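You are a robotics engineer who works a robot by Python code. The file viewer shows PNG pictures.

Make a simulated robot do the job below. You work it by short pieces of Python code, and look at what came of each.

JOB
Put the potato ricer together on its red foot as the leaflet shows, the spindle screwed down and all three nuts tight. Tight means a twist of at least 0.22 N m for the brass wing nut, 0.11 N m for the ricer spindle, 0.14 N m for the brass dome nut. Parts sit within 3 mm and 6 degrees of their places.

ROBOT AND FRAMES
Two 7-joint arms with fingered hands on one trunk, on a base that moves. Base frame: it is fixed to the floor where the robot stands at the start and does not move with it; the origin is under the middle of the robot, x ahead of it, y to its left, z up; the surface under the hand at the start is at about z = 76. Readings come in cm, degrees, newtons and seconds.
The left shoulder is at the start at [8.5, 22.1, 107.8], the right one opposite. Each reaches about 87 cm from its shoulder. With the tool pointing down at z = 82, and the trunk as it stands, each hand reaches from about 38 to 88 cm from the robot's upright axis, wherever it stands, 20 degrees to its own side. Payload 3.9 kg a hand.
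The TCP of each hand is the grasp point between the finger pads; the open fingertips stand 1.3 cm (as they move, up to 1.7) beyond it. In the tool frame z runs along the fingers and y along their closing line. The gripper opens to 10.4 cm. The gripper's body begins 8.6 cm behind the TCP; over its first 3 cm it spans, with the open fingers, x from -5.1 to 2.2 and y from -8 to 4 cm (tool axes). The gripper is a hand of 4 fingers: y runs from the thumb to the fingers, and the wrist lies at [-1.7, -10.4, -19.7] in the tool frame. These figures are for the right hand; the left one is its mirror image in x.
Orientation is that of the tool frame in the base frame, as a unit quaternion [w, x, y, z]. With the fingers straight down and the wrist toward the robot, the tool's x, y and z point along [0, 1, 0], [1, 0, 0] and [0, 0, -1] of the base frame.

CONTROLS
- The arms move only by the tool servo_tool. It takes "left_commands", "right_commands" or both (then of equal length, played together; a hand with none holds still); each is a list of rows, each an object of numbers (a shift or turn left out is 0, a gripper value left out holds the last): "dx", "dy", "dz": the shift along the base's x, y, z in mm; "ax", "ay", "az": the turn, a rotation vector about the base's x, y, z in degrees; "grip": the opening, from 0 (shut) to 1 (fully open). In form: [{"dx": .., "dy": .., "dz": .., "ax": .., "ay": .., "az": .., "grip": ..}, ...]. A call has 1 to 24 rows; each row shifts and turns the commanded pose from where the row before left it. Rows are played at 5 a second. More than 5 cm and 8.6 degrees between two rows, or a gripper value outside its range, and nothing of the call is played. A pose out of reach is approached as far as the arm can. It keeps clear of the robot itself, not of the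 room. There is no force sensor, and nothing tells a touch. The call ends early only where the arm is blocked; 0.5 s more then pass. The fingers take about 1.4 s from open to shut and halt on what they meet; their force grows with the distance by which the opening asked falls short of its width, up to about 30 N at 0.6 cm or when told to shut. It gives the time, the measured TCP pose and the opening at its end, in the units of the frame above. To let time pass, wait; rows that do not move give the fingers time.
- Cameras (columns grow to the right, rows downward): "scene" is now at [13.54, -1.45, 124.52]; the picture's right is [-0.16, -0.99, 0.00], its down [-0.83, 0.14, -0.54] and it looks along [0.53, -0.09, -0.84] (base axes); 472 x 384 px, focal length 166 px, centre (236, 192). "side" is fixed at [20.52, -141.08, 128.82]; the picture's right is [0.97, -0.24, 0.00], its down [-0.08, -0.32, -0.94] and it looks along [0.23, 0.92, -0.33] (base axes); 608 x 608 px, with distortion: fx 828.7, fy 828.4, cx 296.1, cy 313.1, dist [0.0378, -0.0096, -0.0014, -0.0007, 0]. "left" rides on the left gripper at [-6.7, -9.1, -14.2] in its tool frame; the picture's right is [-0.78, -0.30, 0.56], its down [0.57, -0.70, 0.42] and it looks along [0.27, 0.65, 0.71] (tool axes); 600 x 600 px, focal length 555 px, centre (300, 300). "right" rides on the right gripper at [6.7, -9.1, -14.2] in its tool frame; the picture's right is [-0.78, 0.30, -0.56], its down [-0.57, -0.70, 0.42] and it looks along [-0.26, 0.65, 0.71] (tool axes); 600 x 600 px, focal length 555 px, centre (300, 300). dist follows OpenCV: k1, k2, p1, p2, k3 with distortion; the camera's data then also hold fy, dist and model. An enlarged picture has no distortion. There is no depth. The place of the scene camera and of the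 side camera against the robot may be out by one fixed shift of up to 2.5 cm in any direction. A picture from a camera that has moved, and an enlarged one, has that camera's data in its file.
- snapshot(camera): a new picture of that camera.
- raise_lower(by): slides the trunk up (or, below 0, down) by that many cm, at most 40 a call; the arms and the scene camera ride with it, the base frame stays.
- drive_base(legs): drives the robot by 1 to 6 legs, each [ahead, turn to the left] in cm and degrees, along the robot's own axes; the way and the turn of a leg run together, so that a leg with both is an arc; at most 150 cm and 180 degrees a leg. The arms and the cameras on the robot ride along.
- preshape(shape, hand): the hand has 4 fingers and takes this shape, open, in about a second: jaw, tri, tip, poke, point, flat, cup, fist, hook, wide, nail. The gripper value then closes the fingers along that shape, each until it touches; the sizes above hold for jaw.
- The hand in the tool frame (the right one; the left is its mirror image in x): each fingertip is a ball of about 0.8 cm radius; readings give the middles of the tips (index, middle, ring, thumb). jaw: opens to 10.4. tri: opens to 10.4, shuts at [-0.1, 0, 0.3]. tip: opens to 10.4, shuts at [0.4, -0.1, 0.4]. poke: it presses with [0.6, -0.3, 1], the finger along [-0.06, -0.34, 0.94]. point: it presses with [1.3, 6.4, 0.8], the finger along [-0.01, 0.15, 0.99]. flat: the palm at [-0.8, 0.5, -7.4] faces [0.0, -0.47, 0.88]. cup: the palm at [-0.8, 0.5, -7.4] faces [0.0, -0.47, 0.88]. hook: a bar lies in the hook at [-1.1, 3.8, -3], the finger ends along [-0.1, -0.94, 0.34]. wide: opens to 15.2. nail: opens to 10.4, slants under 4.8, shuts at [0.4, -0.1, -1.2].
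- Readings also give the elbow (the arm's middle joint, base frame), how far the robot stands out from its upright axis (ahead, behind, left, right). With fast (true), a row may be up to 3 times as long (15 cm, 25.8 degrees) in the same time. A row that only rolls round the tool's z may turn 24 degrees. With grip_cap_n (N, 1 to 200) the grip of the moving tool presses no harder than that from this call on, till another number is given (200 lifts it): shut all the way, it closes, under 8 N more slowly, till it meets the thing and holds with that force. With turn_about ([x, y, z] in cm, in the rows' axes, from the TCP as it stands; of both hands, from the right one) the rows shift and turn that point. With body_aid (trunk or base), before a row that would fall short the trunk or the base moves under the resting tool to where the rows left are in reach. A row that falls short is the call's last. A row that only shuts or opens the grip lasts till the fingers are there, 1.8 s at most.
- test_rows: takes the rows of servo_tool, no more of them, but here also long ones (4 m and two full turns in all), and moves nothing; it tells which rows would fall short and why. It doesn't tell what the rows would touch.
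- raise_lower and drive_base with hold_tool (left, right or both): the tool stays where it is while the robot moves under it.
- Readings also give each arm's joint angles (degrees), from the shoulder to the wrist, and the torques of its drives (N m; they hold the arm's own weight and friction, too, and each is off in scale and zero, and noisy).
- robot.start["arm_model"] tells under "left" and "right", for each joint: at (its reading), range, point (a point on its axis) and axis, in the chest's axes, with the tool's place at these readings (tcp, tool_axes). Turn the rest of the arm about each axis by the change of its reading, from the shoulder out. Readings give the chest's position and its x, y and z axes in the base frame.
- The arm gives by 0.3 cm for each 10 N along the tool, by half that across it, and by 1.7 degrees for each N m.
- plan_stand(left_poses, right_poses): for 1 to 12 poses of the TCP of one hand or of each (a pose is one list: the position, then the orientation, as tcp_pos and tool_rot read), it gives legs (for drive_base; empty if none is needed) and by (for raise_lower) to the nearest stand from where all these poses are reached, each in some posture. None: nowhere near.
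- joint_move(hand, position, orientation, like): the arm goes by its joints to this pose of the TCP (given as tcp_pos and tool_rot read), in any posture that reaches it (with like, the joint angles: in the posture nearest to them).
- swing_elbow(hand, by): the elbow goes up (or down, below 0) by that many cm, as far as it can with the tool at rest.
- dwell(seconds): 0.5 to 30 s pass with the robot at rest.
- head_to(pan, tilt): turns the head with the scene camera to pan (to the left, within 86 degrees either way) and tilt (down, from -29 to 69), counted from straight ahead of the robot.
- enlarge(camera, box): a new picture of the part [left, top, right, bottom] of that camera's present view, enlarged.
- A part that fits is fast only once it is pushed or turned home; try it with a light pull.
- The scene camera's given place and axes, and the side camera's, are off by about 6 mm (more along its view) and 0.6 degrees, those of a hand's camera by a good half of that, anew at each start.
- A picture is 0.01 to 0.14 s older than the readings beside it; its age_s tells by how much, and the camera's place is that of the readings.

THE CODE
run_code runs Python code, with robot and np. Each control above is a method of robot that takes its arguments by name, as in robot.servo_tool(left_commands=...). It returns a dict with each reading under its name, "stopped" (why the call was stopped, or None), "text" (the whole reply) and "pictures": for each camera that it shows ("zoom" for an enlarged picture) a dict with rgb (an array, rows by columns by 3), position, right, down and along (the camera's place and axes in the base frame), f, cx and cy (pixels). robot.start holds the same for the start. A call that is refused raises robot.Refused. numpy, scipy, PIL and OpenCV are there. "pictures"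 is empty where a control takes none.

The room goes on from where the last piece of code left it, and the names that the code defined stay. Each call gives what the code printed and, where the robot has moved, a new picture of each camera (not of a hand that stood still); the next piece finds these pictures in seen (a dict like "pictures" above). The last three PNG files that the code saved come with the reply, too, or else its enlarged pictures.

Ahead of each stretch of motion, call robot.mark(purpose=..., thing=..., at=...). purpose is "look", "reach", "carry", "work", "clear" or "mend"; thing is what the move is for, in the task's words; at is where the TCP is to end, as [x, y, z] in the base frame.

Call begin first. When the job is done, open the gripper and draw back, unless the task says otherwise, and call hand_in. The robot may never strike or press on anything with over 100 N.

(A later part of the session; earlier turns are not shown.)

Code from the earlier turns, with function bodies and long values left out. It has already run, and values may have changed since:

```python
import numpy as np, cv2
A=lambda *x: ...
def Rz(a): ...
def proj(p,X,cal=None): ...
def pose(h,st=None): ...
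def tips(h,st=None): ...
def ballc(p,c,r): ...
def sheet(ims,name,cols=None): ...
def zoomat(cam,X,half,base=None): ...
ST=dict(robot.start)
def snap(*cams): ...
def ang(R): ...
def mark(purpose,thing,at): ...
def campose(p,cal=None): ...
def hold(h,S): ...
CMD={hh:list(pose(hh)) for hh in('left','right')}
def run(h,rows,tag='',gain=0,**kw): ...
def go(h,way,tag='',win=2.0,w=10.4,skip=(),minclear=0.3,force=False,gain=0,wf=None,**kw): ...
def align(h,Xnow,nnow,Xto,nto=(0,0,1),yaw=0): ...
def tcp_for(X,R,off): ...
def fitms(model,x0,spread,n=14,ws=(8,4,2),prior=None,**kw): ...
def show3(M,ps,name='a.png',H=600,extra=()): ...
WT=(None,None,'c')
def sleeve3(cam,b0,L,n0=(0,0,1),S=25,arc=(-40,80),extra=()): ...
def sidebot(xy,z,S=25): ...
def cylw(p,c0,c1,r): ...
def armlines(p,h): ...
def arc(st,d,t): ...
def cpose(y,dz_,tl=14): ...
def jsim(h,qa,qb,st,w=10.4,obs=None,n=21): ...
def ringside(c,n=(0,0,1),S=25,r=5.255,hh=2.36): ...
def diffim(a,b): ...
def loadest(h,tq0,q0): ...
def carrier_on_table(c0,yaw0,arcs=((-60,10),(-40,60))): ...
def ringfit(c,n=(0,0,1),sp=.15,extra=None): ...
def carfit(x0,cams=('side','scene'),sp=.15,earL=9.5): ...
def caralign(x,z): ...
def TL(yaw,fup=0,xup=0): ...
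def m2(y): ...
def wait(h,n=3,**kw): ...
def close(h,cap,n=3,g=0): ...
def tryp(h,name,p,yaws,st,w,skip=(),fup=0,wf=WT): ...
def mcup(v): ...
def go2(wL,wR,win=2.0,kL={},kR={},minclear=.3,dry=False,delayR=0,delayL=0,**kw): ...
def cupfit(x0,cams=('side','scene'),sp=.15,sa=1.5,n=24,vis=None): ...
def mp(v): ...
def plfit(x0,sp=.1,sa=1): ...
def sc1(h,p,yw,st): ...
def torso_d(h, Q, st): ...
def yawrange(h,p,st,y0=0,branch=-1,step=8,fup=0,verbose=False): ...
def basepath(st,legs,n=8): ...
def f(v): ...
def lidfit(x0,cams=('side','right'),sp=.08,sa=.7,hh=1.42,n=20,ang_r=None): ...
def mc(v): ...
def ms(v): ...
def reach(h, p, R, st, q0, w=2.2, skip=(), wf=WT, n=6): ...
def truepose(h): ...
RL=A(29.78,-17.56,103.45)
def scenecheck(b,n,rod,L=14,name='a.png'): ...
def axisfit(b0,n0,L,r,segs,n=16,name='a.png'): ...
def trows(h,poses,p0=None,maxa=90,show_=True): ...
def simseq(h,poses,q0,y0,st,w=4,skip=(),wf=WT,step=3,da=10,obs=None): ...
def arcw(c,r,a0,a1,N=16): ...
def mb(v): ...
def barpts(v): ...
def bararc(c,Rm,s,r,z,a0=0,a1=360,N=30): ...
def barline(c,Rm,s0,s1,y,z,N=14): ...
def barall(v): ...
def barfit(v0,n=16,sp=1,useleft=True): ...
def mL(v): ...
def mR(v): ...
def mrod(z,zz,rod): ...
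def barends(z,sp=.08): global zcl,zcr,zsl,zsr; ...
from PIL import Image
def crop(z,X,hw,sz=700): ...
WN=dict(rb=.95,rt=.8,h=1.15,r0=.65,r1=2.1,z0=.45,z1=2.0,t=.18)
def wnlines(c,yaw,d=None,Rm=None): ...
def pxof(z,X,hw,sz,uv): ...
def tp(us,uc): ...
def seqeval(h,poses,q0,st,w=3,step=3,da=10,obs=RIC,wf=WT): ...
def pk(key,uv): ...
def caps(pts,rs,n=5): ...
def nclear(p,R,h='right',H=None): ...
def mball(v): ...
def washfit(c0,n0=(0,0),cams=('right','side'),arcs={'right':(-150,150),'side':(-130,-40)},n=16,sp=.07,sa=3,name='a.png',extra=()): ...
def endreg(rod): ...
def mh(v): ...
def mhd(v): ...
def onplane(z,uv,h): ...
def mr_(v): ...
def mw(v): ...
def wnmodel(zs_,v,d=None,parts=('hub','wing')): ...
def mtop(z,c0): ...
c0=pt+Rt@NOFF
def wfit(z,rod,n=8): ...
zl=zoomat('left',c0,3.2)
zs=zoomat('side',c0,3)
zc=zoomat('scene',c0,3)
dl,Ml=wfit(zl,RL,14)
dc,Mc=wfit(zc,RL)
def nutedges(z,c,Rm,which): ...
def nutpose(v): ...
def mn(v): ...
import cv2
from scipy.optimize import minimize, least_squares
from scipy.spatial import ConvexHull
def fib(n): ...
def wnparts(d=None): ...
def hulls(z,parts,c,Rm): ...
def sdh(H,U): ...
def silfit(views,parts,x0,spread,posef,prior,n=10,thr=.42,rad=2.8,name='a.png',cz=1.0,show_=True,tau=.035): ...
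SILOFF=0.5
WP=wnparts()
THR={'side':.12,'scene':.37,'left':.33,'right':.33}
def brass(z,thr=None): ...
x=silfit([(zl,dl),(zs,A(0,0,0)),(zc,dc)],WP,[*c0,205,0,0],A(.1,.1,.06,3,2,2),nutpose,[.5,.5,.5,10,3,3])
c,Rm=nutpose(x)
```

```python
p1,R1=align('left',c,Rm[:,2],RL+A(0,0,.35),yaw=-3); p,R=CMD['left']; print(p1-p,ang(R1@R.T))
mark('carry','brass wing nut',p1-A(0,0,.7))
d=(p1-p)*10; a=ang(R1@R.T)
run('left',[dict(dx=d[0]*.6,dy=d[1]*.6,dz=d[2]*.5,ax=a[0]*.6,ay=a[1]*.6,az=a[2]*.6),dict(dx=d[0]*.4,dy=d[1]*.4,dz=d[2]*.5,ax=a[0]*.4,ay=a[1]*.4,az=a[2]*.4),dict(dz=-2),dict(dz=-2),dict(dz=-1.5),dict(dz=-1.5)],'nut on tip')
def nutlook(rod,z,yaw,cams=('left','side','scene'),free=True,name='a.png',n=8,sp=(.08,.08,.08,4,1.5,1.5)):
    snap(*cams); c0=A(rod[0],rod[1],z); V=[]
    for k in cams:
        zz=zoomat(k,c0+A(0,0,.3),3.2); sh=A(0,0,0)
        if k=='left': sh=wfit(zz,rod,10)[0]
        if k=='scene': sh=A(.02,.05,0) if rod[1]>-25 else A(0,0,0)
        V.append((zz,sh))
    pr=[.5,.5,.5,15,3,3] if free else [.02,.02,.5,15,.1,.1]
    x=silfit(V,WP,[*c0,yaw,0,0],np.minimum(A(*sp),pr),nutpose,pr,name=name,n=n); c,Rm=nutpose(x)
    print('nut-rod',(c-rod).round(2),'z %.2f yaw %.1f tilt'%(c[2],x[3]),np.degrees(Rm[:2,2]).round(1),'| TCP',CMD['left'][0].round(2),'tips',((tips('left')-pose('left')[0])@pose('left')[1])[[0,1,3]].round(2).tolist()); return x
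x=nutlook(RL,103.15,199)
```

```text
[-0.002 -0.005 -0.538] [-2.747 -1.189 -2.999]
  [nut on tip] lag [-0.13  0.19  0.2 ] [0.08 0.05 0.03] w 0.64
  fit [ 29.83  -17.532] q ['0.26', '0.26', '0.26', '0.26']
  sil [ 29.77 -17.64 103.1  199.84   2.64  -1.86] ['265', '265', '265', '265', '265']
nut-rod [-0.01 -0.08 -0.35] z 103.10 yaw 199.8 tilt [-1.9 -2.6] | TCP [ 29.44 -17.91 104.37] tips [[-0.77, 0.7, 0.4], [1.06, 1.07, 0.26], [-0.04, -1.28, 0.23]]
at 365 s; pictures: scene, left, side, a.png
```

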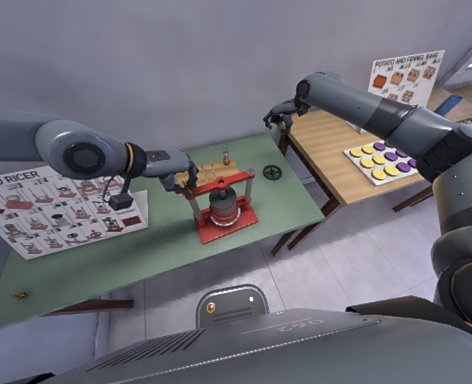

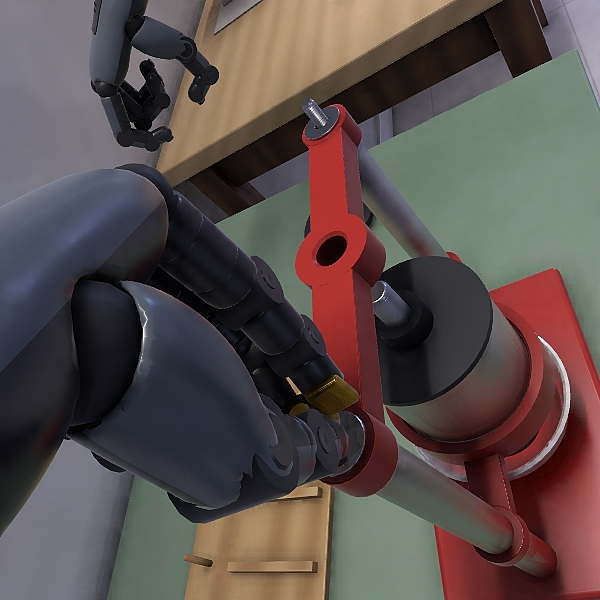

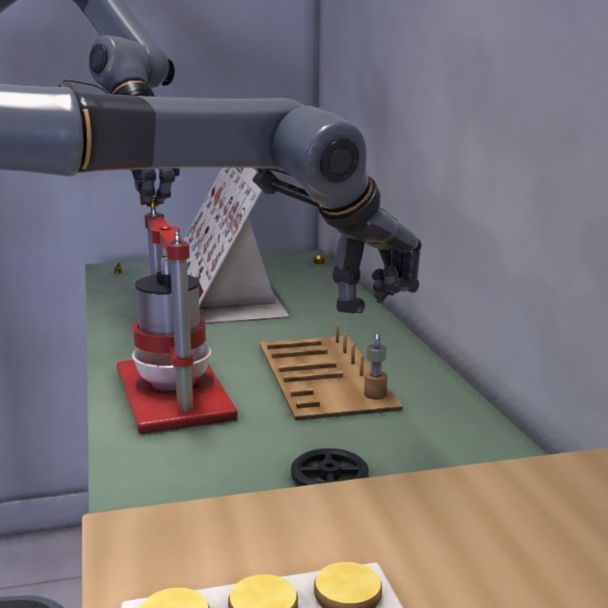

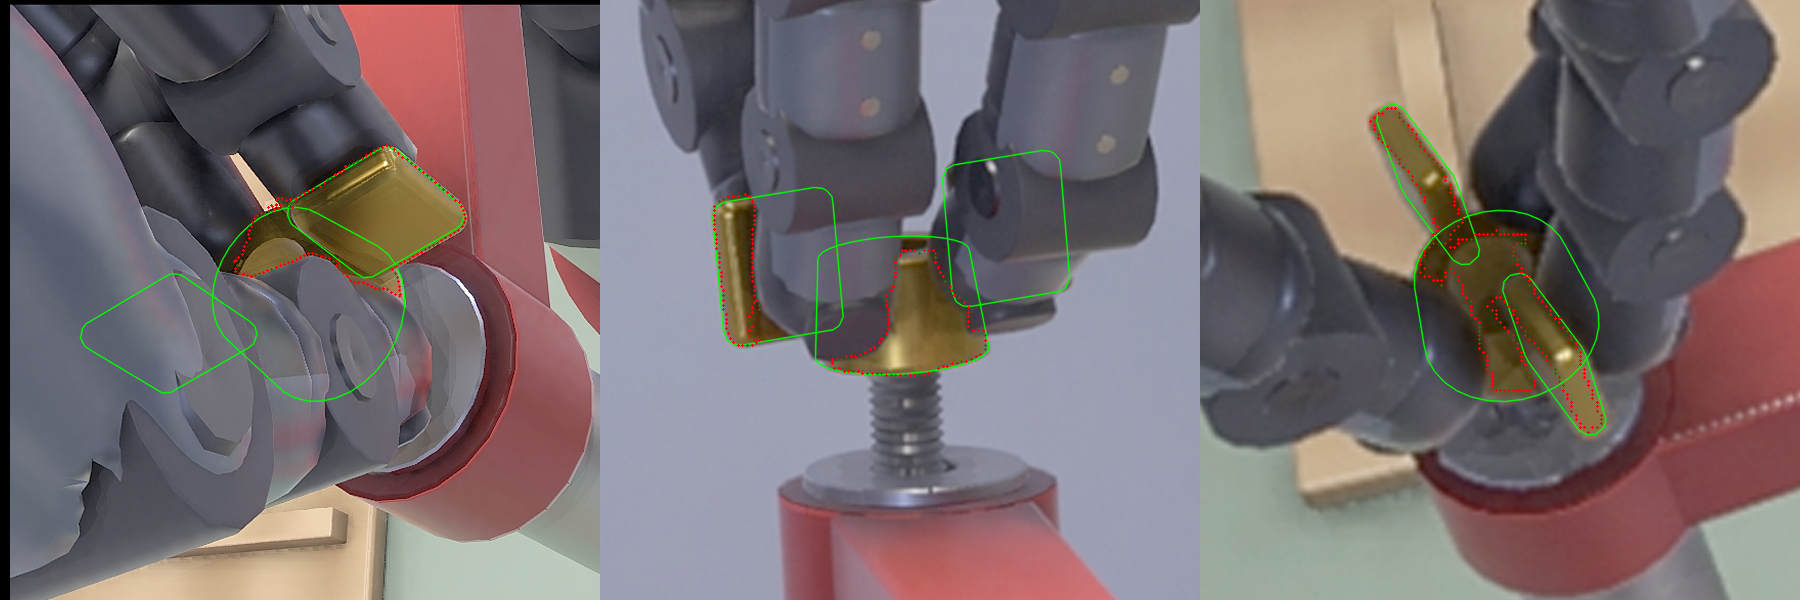

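```python
AX={'left':A(.29,-.07,.32)}
def turn(h,deg,step=8.5,dz=0,d0=(0,0,0),tag='turn',ease=True,fast=False,dry=False,g=None,**kw):
    """turn about the vertical through the held part's axis; d0 is a shift blended in at the start"""
    p,R=CMD[h]; c=p+R@AX[h]; n=max(1,int(np.ceil(abs(deg)/step)))
    w=np.ones(n)
    if ease and n>=3 and step>10: w=np.r_[.5,np.ones(n-1),.5]
    s=np.cumsum(w)/w.sum(); P=[]
    for k,t in enumerate(s):
        Rk=Rz(deg*t); P.append((c+Rk@(p-c)+A(0,0,dz*t)+A(*d0)*min(1,(k+1)/2),Rk@R,None))
    rows=[]; pp,RR_=p,R
    for q,Rq,_ in P:
        d=(q-pp)*10; a=ang(Rq@RR_.T); rows.append(dict(dx=d[0],dy=d[1],dz=d[2],ax=a[0],ay=a[1],az=a[2])); pp,RR_=q,Rq
    if g is not None:
        for k,gv in g.items(): rows[k]['grip']=gv
    if step>8.6: kw['fast']=True
    if dry: return rows
    return run(h,rows,tag,**kw)
def yawof(h): R=CMD[h][1]; return np.degrees(np.arctan2(R[1,1],R[0,1]))
mark('work','brass wing nut',CMD['left'][0])
turn('left',-90,dz=-.04,d0=(.07,.1,-.15))
x=nutlook(RL,103.0,109); print(ST['left_joint angles'],ST['left_joint torques'])
```

```text
[turn] lag [0.   0.02 0.19] [ 0.07 -0.11 -0.21] w 0.53
  fit [ 29.805 -17.414] q ['0.24', '0.24', '0.24', '0.23']
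  sil [ 29.76 -17.8  102.67 109.53  10.47  -6.18] ['357', '357', '357', '357', '357']
nut-rod [-0.02 -0.24 -0.78] z 102.67 yaw 109.5 tilt [ -6.1 -10.4] | TCP [ 29.62 -17.41 104.18] tips [[-0.77, 0.7, 0.4], [1.06, 1.03, 0.24], [-0.02, -1.25, 0.23]]
[93.3, 57.7, -101.8, 93.7, -35.0, 79.2, 67.1] [15.47, 3.06, 5.98, -0.92, 1.32, 0.49, 0.28]
at 367 s; pictures: scene, left, side, a.png
```

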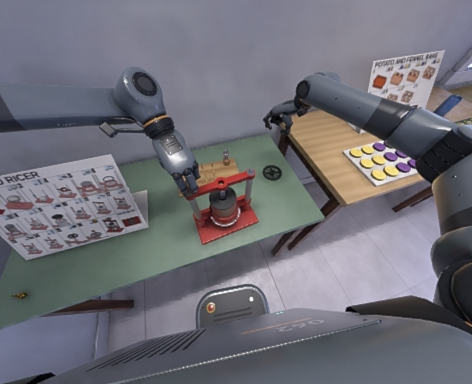

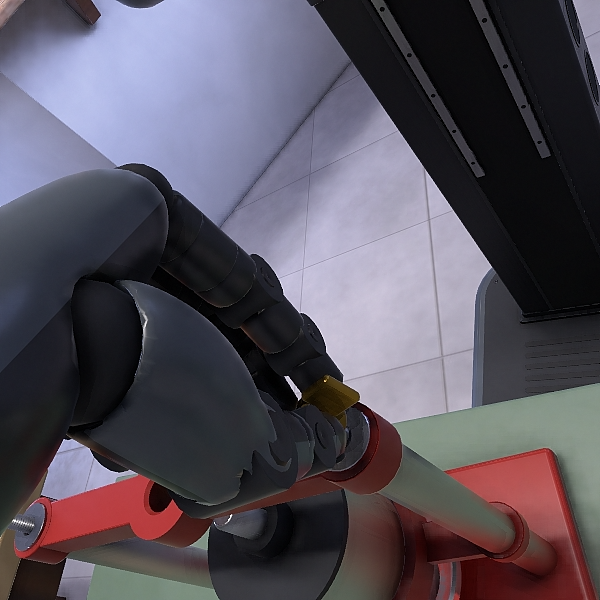

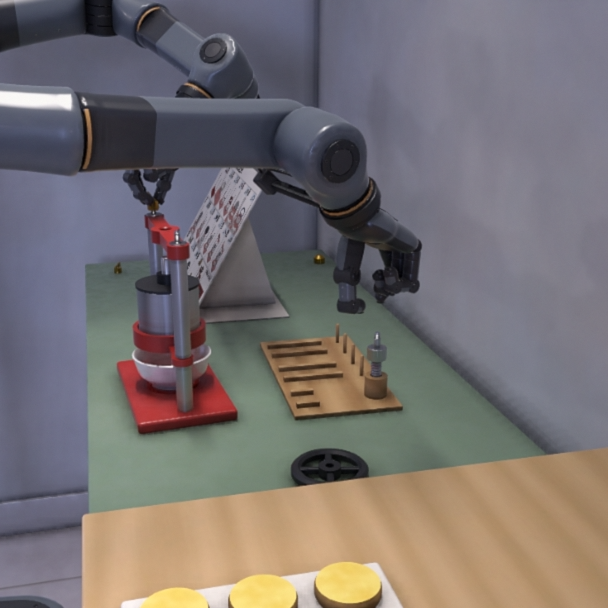

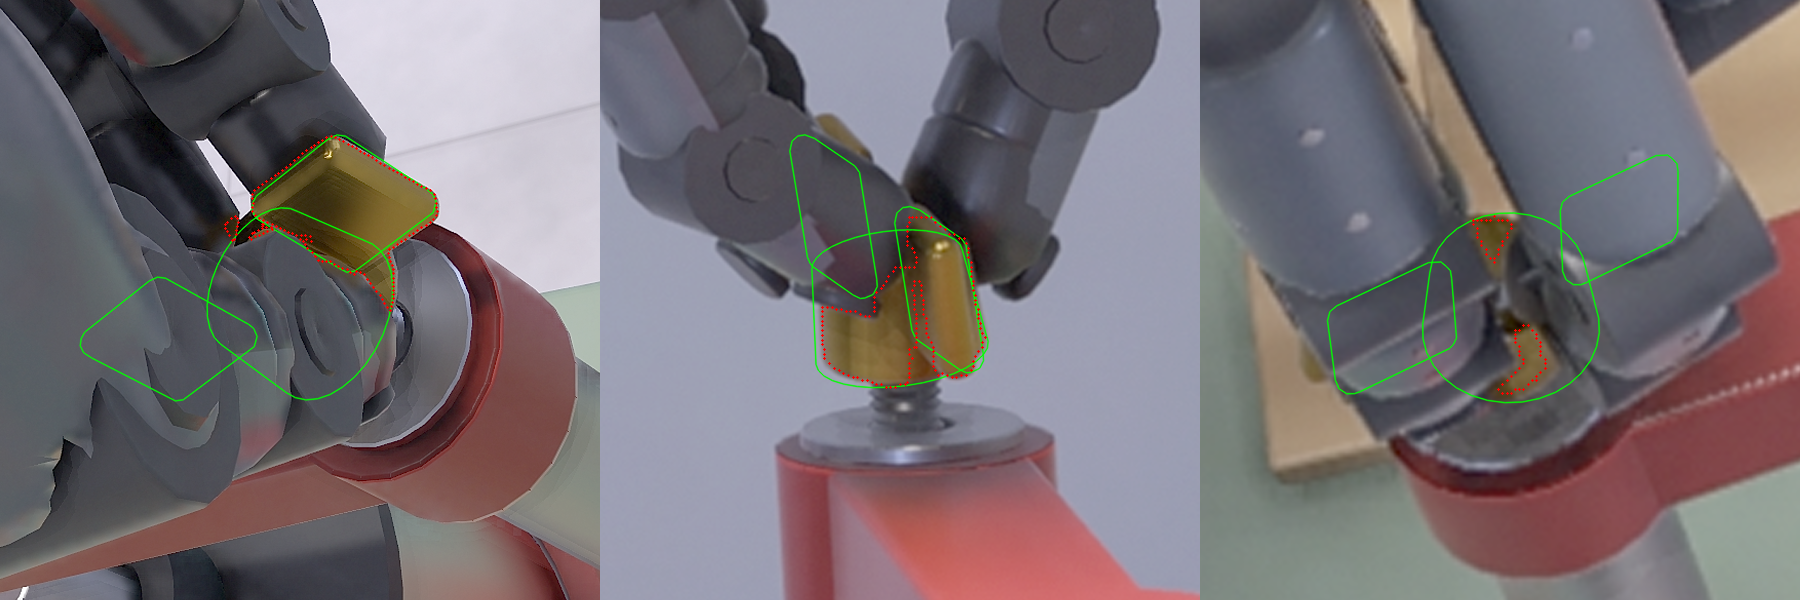

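```python
def brass(z,thr=None):
    im=cv2.GaussianBlur(z['rgb'].astype(np.float32),(0,0),.6); R_,G_,B_=im[...,0],im[...,1],im[...,2]
    s=(np.minimum(R_,G_*1.25)-B_)/(np.maximum(R_,G_)+8); t=THR[z['cam']]
    weak=((s>t)&(G_>.55*R_)).astype(np.uint8); strong=((s>(.3 if z['cam']=='side' else .5))&(G_>.55*R_)).astype(np.uint8)
    return weak&cv2.dilate(strong,np.ones((9,9),np.uint8))
x=nutlook(RL,102.6,109,cams=('left','side'),sp=(.08,.08,.08,4,4,4),n=12)
zs=zoomat('side',A(RL[0],RL[1],103),2); crop(zs,A(RL[0],RL[1],103),120,900).save('b.png')
```

```text
fit [ 29.732 -17.56 ] q ['0.29', '0.29', '0.29', '0.29']
  sil [ 29.81 -17.55 102.73 105.45  13.6   -5.56] ['262', '262', '262', '262', '262']
nut-rod [ 0.03  0.01 -0.72] z 102.73 yaw 105.4 tilt [ -5.5 -13.4] | TCP [ 29.62 -17.41 104.18] tips [[-0.77, 0.7, 0.4], [1.06, 1.03, 0.24], [-0.02, -1.25, 0.23]]
at 367 s; pictures: a.png, b.png
```

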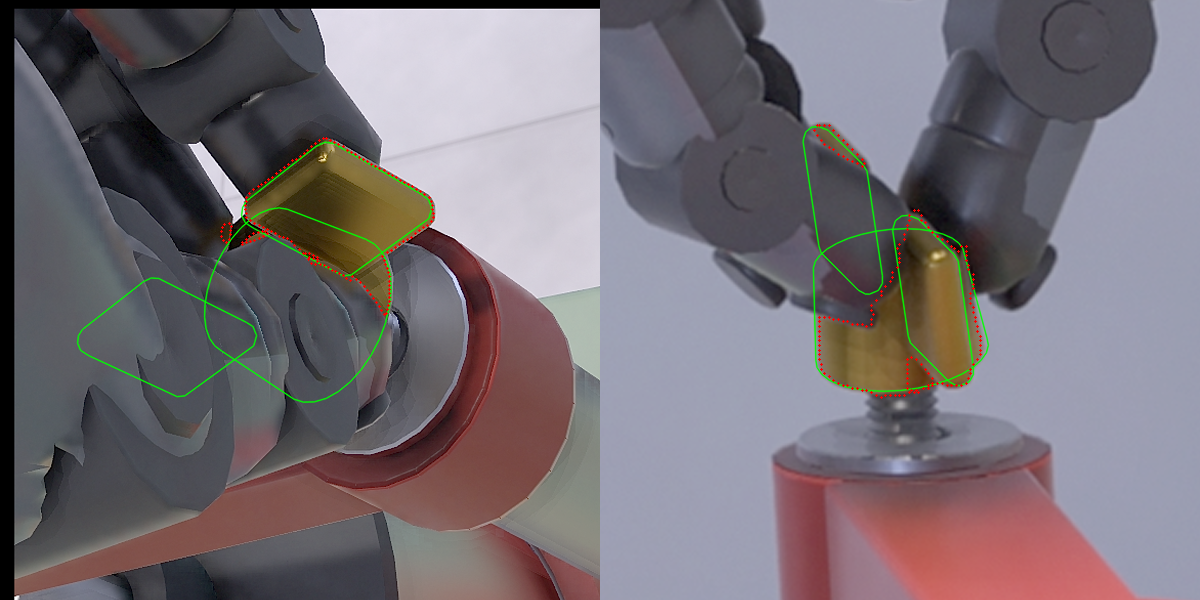

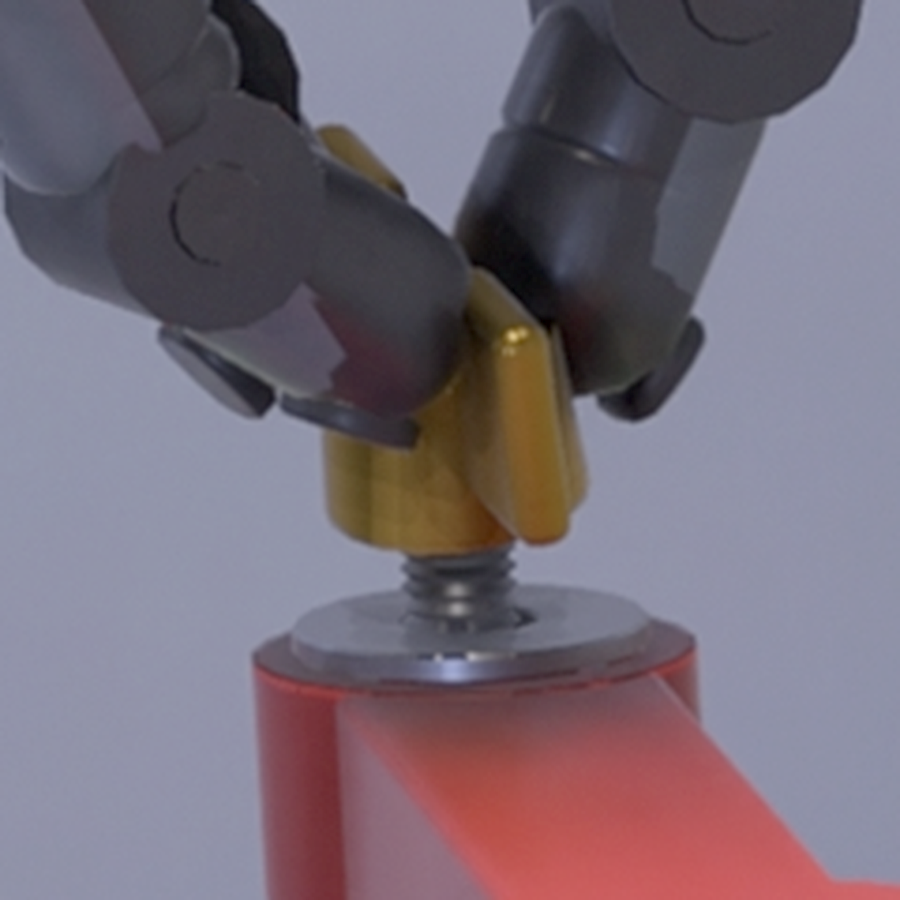

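```python
mark('mend','brass wing nut',CMD['left'][0])
run('left',[dict(grip=.2),dict(dx=0)],'ease')
x=nutlook(RL,102.5,107,cams=('left','side','scene'),sp=(.08,.08,.15,6,4,4),n=12)
zs=zoomat('side',A(RL[0],RL[1],103),2); crop(zs,A(RL[0],RL[1],103),120,900).save('b.png')
```

```text
[ease] lag [-0.06 -0.01  0.3 ] [ 0.27 -0.24 -0.06] w 2.14
  fit [ 29.977 -17.623] q ['0.29', '0.26', '0.26', '0.26']
  sil [ 29.75 -17.43 102.4  103.14   3.6   -2.27] ['633', '633', '633', '633', '633']
nut-rod [-0.03  0.13 -1.05] z 102.40 yaw 103.1 tilt [-2.3 -3.6] | TCP [ 29.62 -17.41 104.18] tips [[-0.8, 1.75, 0.4], [1.12, 1.81, 0.38], [-0.02, -1.88, 0.21]]
at 369 s; pictures: scene, left, side, a.png, b.png
```

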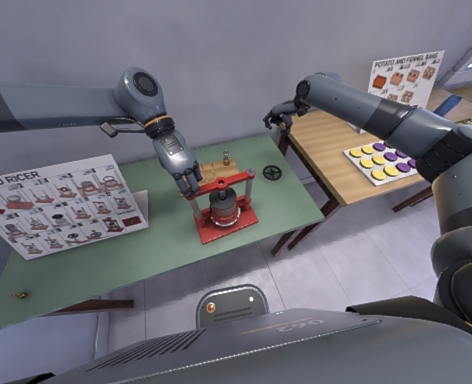

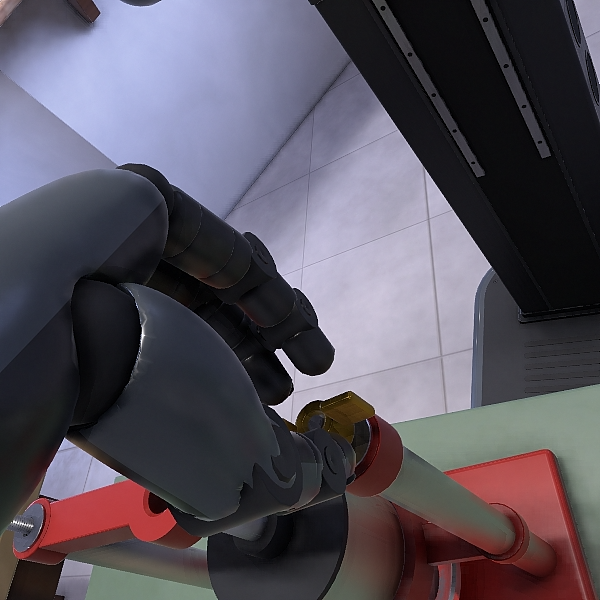

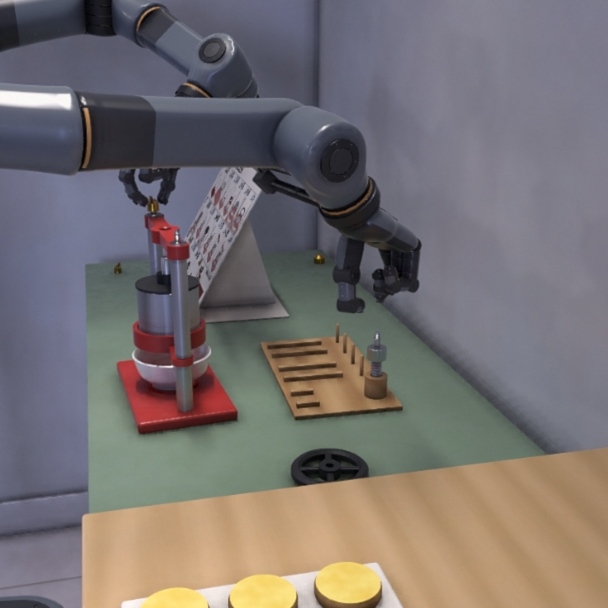

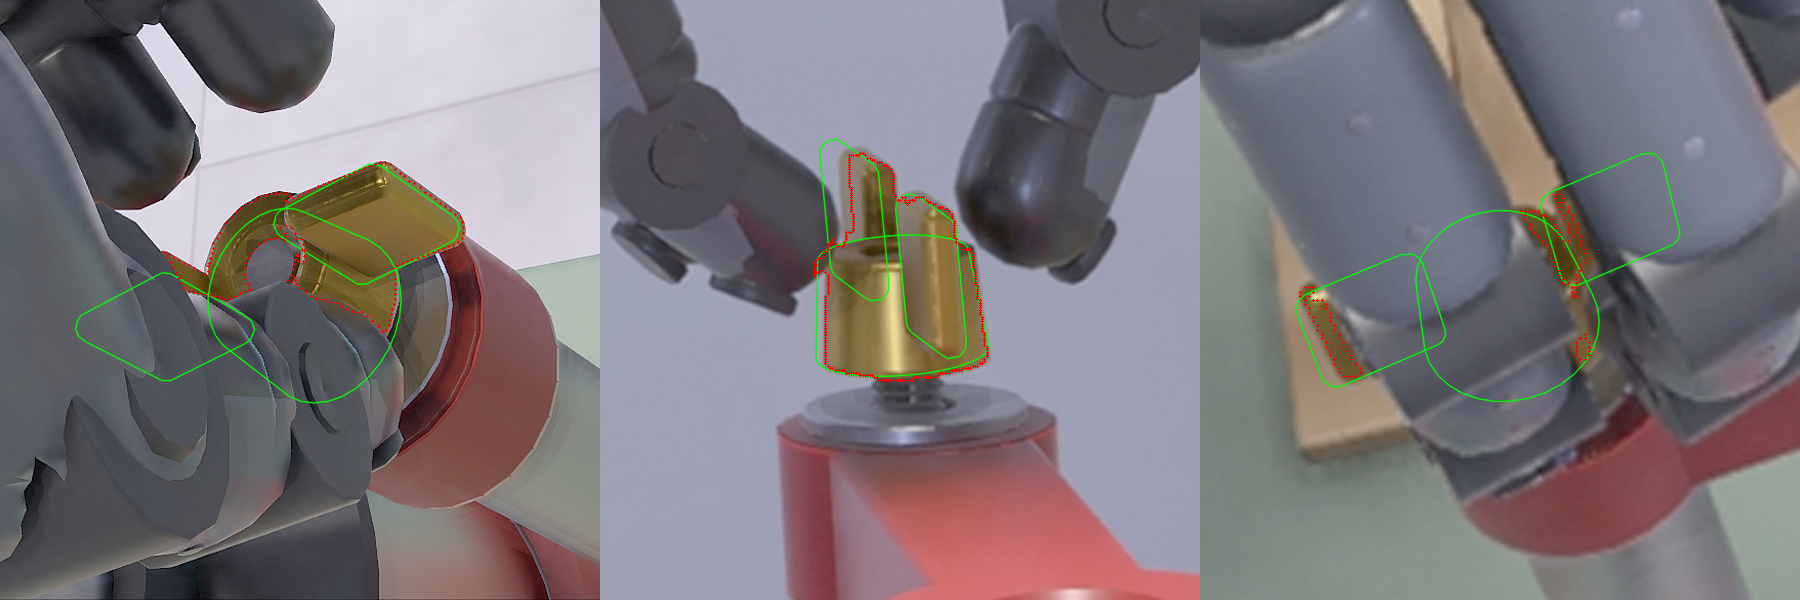

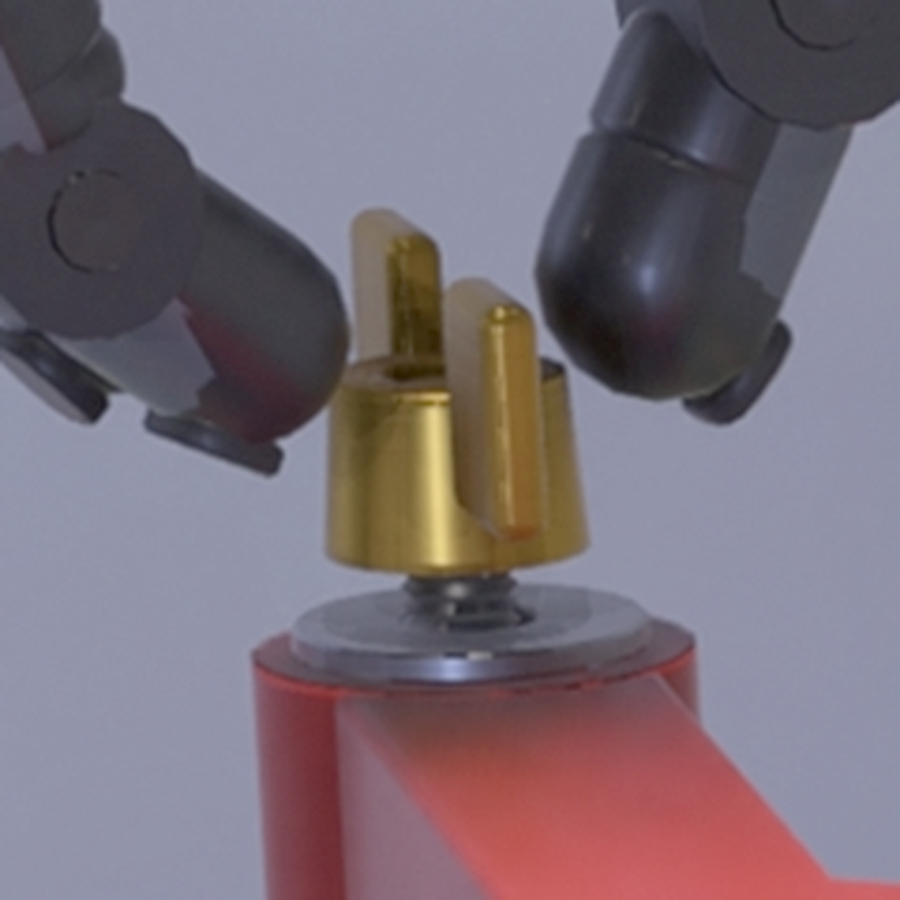

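```python
def nutz(rod,z0,yaw0,name='a.png',cams=('side',),show_=True):
    V=[(zoomat(k,A(rod[0],rod[1],z0+.5),3.0),A(0,0,0)) for k in cams]
    x=silfit(V,WP,[rod[0],rod[1],z0,yaw0,0,0],A(.02,.005,.06,6,.01,.01),nutpose,[.03,.005,.5,30,.01,.01],name=name,n=6,show_=show_); return x
def handshift(h,c,yaw,parts=None,name='b.png',cz=1.0):
    z=zoomat(h,c+A(0,0,.5),3.0)
    x=silfit([(z,A(0,0,0))],parts or WP,[*c,yaw,0,0],A(.12,.12,.005,4,.01,.01),nutpose,[1,1,.005,10,.01,.01],name=name,n=10,cz=cz); return A(*(x[:2]-c[:2]),0),x[3]
def ballfit(h,i=3,r=.83,a0=-100,a1=60):
    T=tips(h); z=zoomat('side',T[i],2.5)
    def m(v):
        c=T[i]+A(v[0],0,v[1]); B=ballc(z,c,r); u=proj(z,B)-proj(z,c); an=np.degrees(np.arctan2(u[:,1],u[:,0]))%360; k=np.where(((an-a0)%360)<=((a1-a0)%360))[0]; k=k[np.argsort((an[k]-a0)%360)]; return [(z,B[k])]
    x=fitms(m,[0,0],[.08,.08],n=10); return x,m(x),z
xn=nutz(RL,102.33,98)
sh,yw=handshift('left',A(RL[0],RL[1],xn[2]),xn[3]); print('left view shift',sh,yw)
e,M,z=ballfit('left',3,.83,90,200); show3(M,[z],'c.png',H=800); print('thumb seen - read',e,pose('left')[0],CMD['left'][0])
```

```text
sil [ 29.78 -17.56 102.35  99.53   0.     0.  ] ['128', '128', '128', '128', '128']
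  sil [ 29.71 -17.6  102.35  98.86  -0.    -0.  ] ['76', '76', '76', '76', '76']
left view shift [-0.074 -0.044  0.   ] 98.8563449626235
Traceback (most recent call last):
  File "code266", line 11, in ballfit
    x=fitms(m,[0,0],[.08,.08],n=10); return x,m(x),z
  File "code47", line 10, in fitms
    x=fitmodel(model,c+(i>0)*rs.randn(len(x0))*np.asarray(spread)*(1 if i<n*.6 else .5),ws=ws,prior=prior,verbose=False,**kw); out.append((quality(model(x),**kw),x))
  File "code9", line 43, in fitmodel
    s=least_squares(f,x,loss='cauchy',f_scale=max(.5,w/5)); x=s.x
  File "code9", line 40, in f
    r=[(((proj(m[0],m[1])-e)*n).sum(1))[ok] for m,(e,n,ok) in zip(model(y),E)]
          ~~~~~~~~~~~~~~~^~
ValueError: operands could not be broadcast together with shapes (21,2) (22,2)
at 369 s; pictures: a.png, b.png
```

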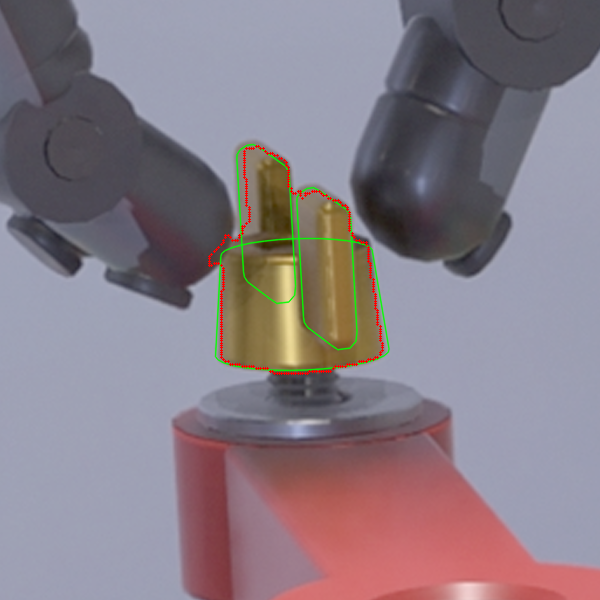

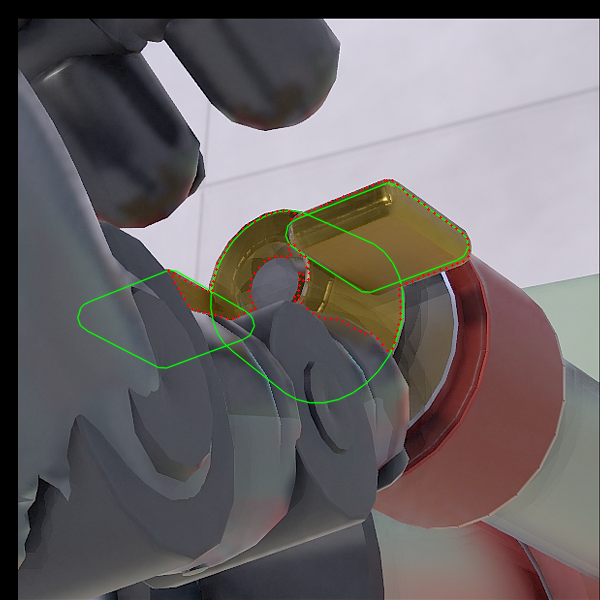

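```python
def ballfit(h,i=3,r=.83,a0=-100,a1=60):
    T=tips(h); z=zoomat('side',T[i],2.5); B0=ballc(z,T[i],r); u=proj(z,B0)-proj(z,T[i]); an=np.degrees(np.arctan2(u[:,1],u[:,0]))%360
    k=np.where(((an-a0)%360)<=((a1-a0)%360))[0]; k=k[np.argsort((an[k]-a0)%360)]; _,iu=np.unique(an[k].round(3),return_index=True); k=k[np.sort(iu)]
    m=lambda v:[(z,B0[k]+A(v[0],0,v[1]))]
    x=fitms(m,[0,0],[.08,.08],n=10); return x,m(x),z
e,M,z=ballfit('left',3,.8,80,200); e1,M1,z1=ballfit('left',1,.73,-60,50); show3(M+M1,[z,z1],'c.png',H=800); print('thumb seen - read',e,'middle',e1,pose('left')[0],CMD['left'][0])
```

```text
fit [-0.001 -0.172] q ['0.74', '0.74', '0.74', '0.74']
  fit [ 0.033 -0.051] q ['0.87', '0.87', '0.87', '0.87']
thumb seen - read [-0.001 -0.172] middle [ 0.033 -0.051] [ 29.56 -17.42 104.48] [ 29.617 -17.408 104.179]
at 369 s; pictures: c.png
```

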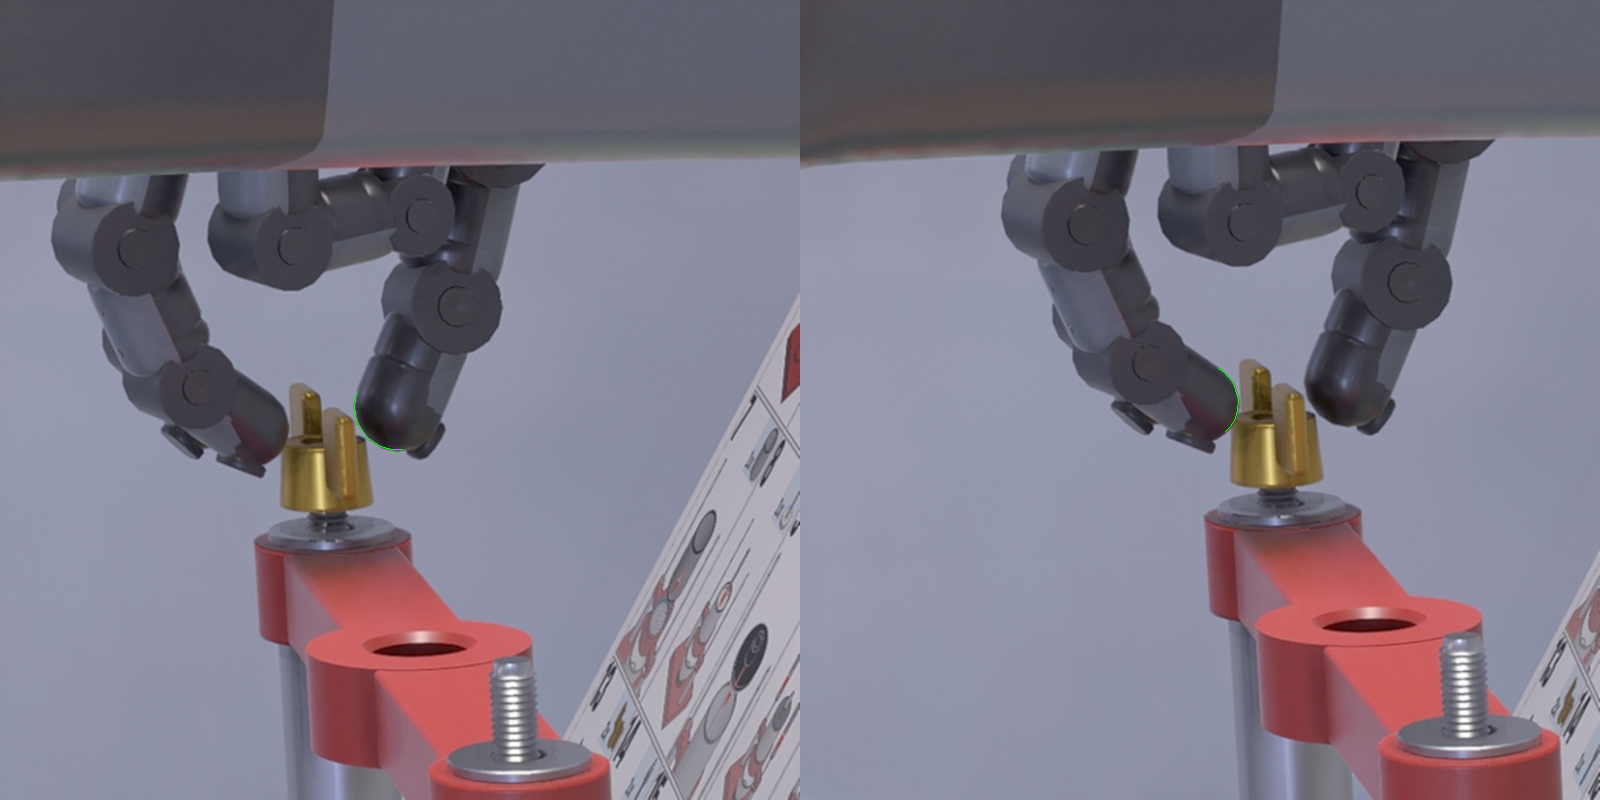

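```python
hold('left',None)
CMD['left'][0]=A(29.585,-17.44,104.37)
AX['left']=A(.15,-.08,.35)
def nutgrip_pose(rod,z,yaw,h='left',fup=2): R=TL(yaw,fup,0); return tcp_for(A(rod[0],rod[1],z),R,AX[h]),R
p1,R1=nutgrip_pose(RL,103.08,189)
mark('work','brass wing nut',p1)
go('left',[dict(p=p1,R=R1,v=.6,w=6)],'regrip',w=2.1,wf=WT,skip=('rodL','bar','lL'))
close('left',10,n=2)
print(((tips('left')-pose('left')[0])@pose('left')[1])[[0,1,3]].round(2).tolist())
t0=ST['time']; turn('left',-245,step=15,dz=-.1); print(ST['time']-t0)
snap('side','left','scene'); print(ST['left_joint angles'],ST['left_joint torques'],((tips('left')-pose('left')[0])@pose('left')[1])[[0,1,3]].round(2).tolist())
xn=nutz(RL,102.2,99-245+360,cams=('side','scene'))
sh,yw=handshift('left',A(RL[0],RL[1],xn[2]),xn[3])
```

```text
sim: rows 5 min clear 5.8 boss at row 0.5 end clear 5.9 boss min margin 31 max err 0.01 q end [  95.   53. -102.   91.  -39.   84.   60.] 
  [regrip] lag [0.04 0.03 0.08] [0.24 0.05 0.17] w 2.14
  [close] lag [-0.01  0.03  0.11] [ 0.17 -0.2   0.08] w 0.84
[[-0.83, 1.0, 0.24], [1.14, 0.83, 0.38], [0.01, -1.6, 0.33]]
  [turn] lag [ 0.08  0.09 -0.06] [ 0.18 -0.3  -0.5 ] w 0.82
4.100000000000023
[114.8, 77.8, -117.9, 128.7, -97.2, 26.1, -150.1] [9.85, 0.73, 4.59, -1.72, 0.78, -0.83, 0.13] [[-0.8, 0.91, 0.34], [1.07, 0.82, 0.33], [0.1, -1.5, 0.33]]
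  sil [ 29.74 -17.56 102.32 231.35   0.     0.  ] ['146', '146', '146', '146', '146']
  sil [ 29.77 -17.56 102.32 230.09   0.     0.  ] ['75', '75', '75', '75', '75']
at 376 s; pictures: scene, left, side, a.png, b.png
```

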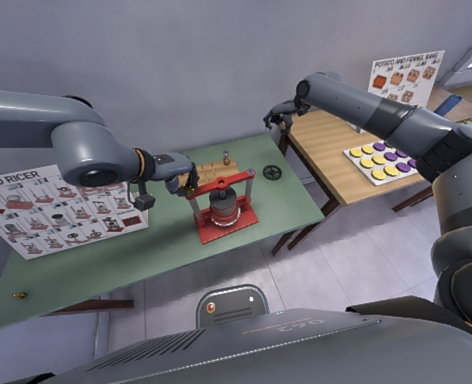

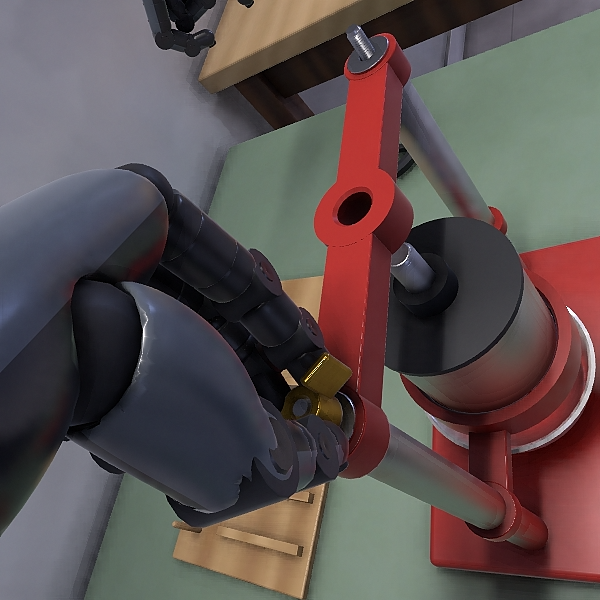

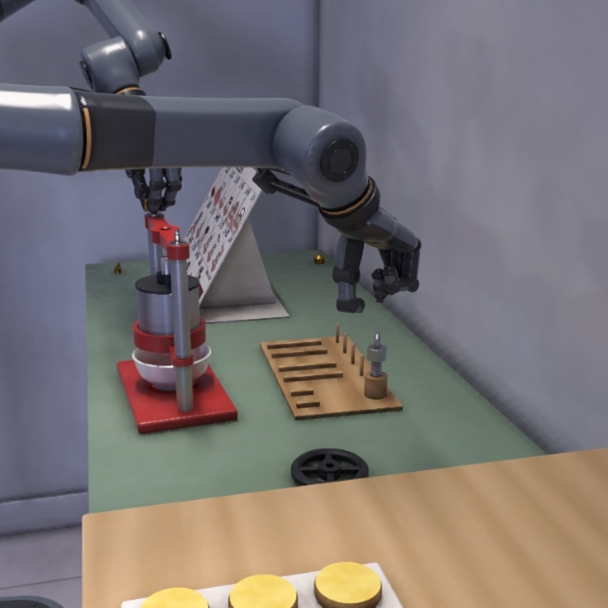

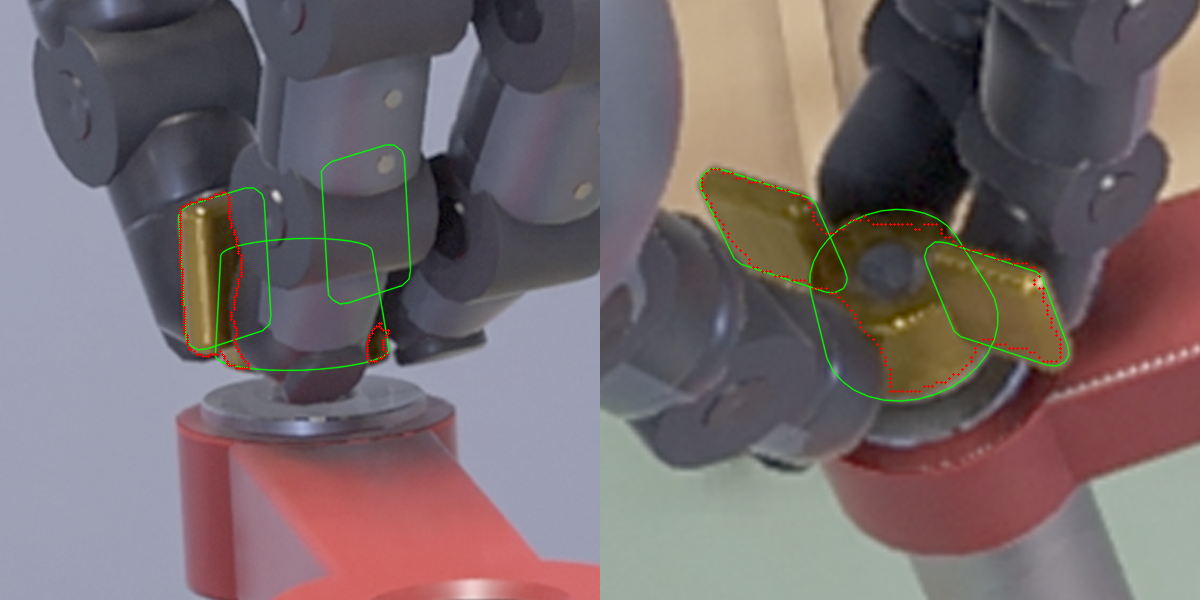

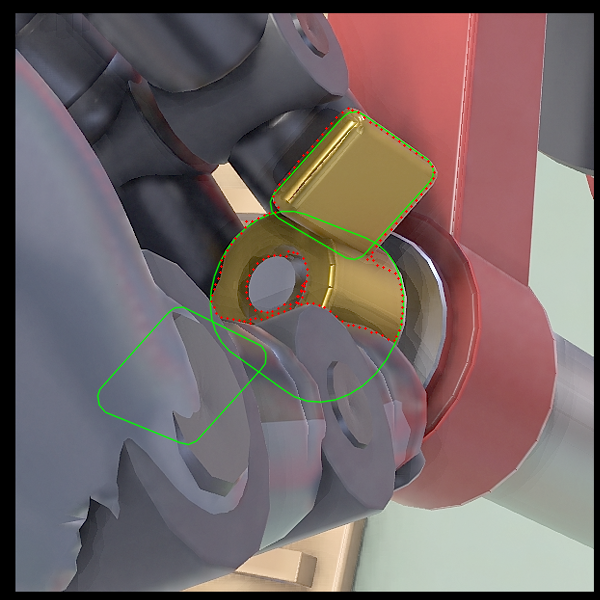

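```python
def wings(rod,z0,yaw0,cams=('side','scene')):
    snap('side','left','scene'); xn=nutz(rod,z0,yaw0,cams=cams); return xn
def stroke(rod,back,fwd,zball,cap=10,dz=-.15,step=17,gopen=.44,h='left',check=None):
    run(h,[dict(grip=gopen)],'open')
    p,R=CMD[h]; c=p+R@AX[h]
    turn(h,back,step=24,dz=zball-c[2],d0=(rod[0]-c[0],rod[1]-c[1],0) if check is None else (0,0,0),tag='back')
    close(h,cap,n=1)
    turn(h,-fwd,step=step,dz=dz)
    print('yaw',yawof(h)%360,ST[h+'_joint angles'],ST[h+'_joint torques'],((tips(h)-pose(h)[0])@pose(h)[1])[[0,1,3]].round(2).tolist(),'t',ST['time'])
print(yawof('left'))
stroke(RL,350,352,103.0,dz=-.3)
xn=wings(RL,102.2,230)
```

```text
-56.000000000000355
  [open] lag [ 0.16  0.04 -0.07] [ 0.33 -0.01 -0.28] w 4.48
  [back] lag [-0.   -0.05 -0.12] [0.08 0.21 0.12] w 4.55
  [close] lag [ 0.02  0.08 -0.15] [0.19 0.24 0.24] w 0.67
  [turn] lag [0.03 0.15 0.1 ] [ 0.08 -0.36 -0.31] w 0.59
yaw 301.9999999999996 [119.6, 76.2, -124.4, 128.1, -93.3, 21.8, -154.5] [10.26, 0.0, 5.53, -1.02, 1.12, -1.53, 0.22] [[-0.88, 1.22, 0.37], [1.17, 0.89, 0.4], [0.22, -1.29, 0.34]] t 389.1
  sil [ 29.74 -17.57 102.2  232.46   0.     0.  ] ['159', '159', '159', '159', '159']
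at 389 s; pictures: scene, side, a.png
```

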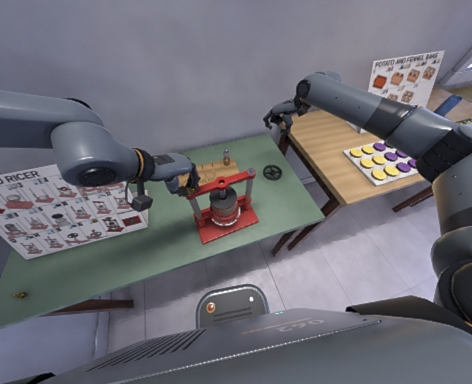

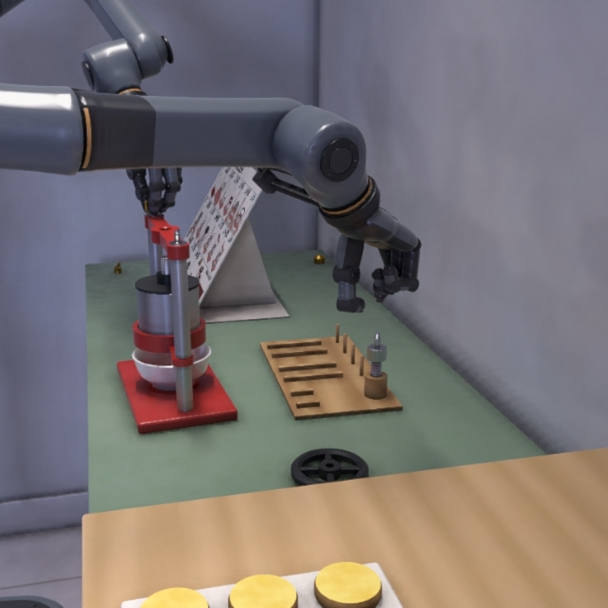

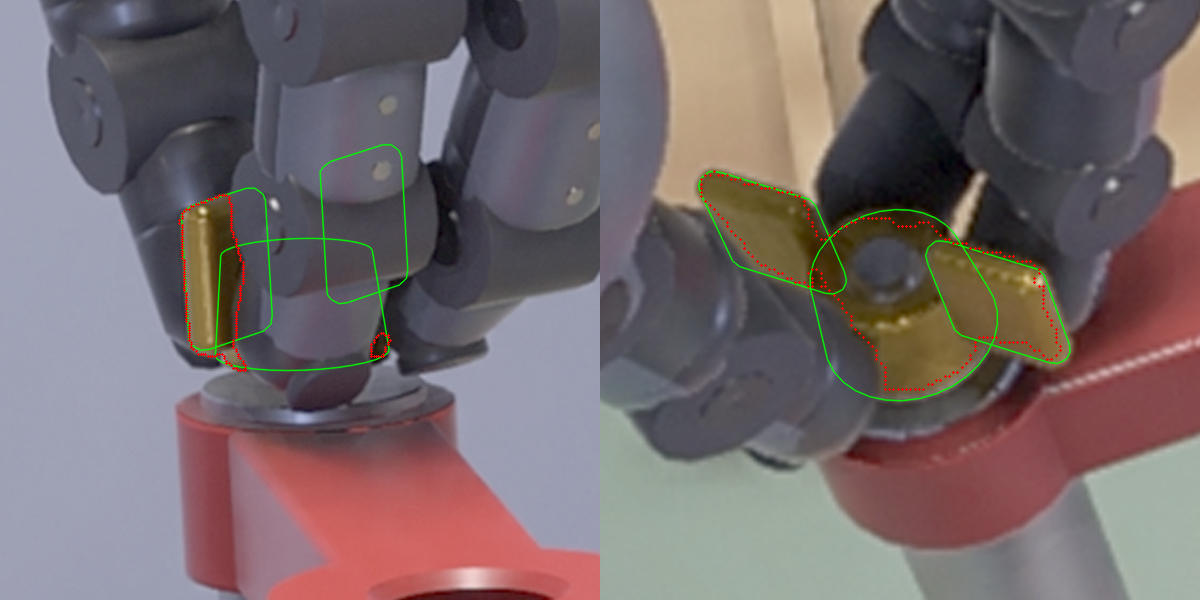

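```python
stroke(RL,352,352,103.0,dz=-.14,step=20)
xn=wings(RL,102.08,232)
```

```text
[open] lag [-0.07  0.1  -0.06] [0.03 0.23 0.16] w 4.57
  [back] lag [-0.04  0.19 -0.01] [-0.06  0.3   0.12] w 4.57
  [close] lag [-0.01  0.18 -0.05] [0.06 0.32 0.01] w 1.08
  [turn] lag [0.01 0.27 0.08] [ 0.06  0.11 -0.31] w 0.86
yaw 301.9999999999995 [117.5, 77.4, -122.2, 128.1, -92.4, 23.0, -156.1] [11.17, 0.82, 5.99, -1.61, 1.03, -1.63, 0.23] [[-0.81, 1.22, 0.32], [1.05, 0.8, 0.26], [-0.03, -1.29, 0.31]] t 402.2
  sil [ 29.76 -17.57 102.05 233.63   0.     0.  ] ['198', '198', '198', '198', '198']
at 402 s; pictures: scene, left, side, a.png
```

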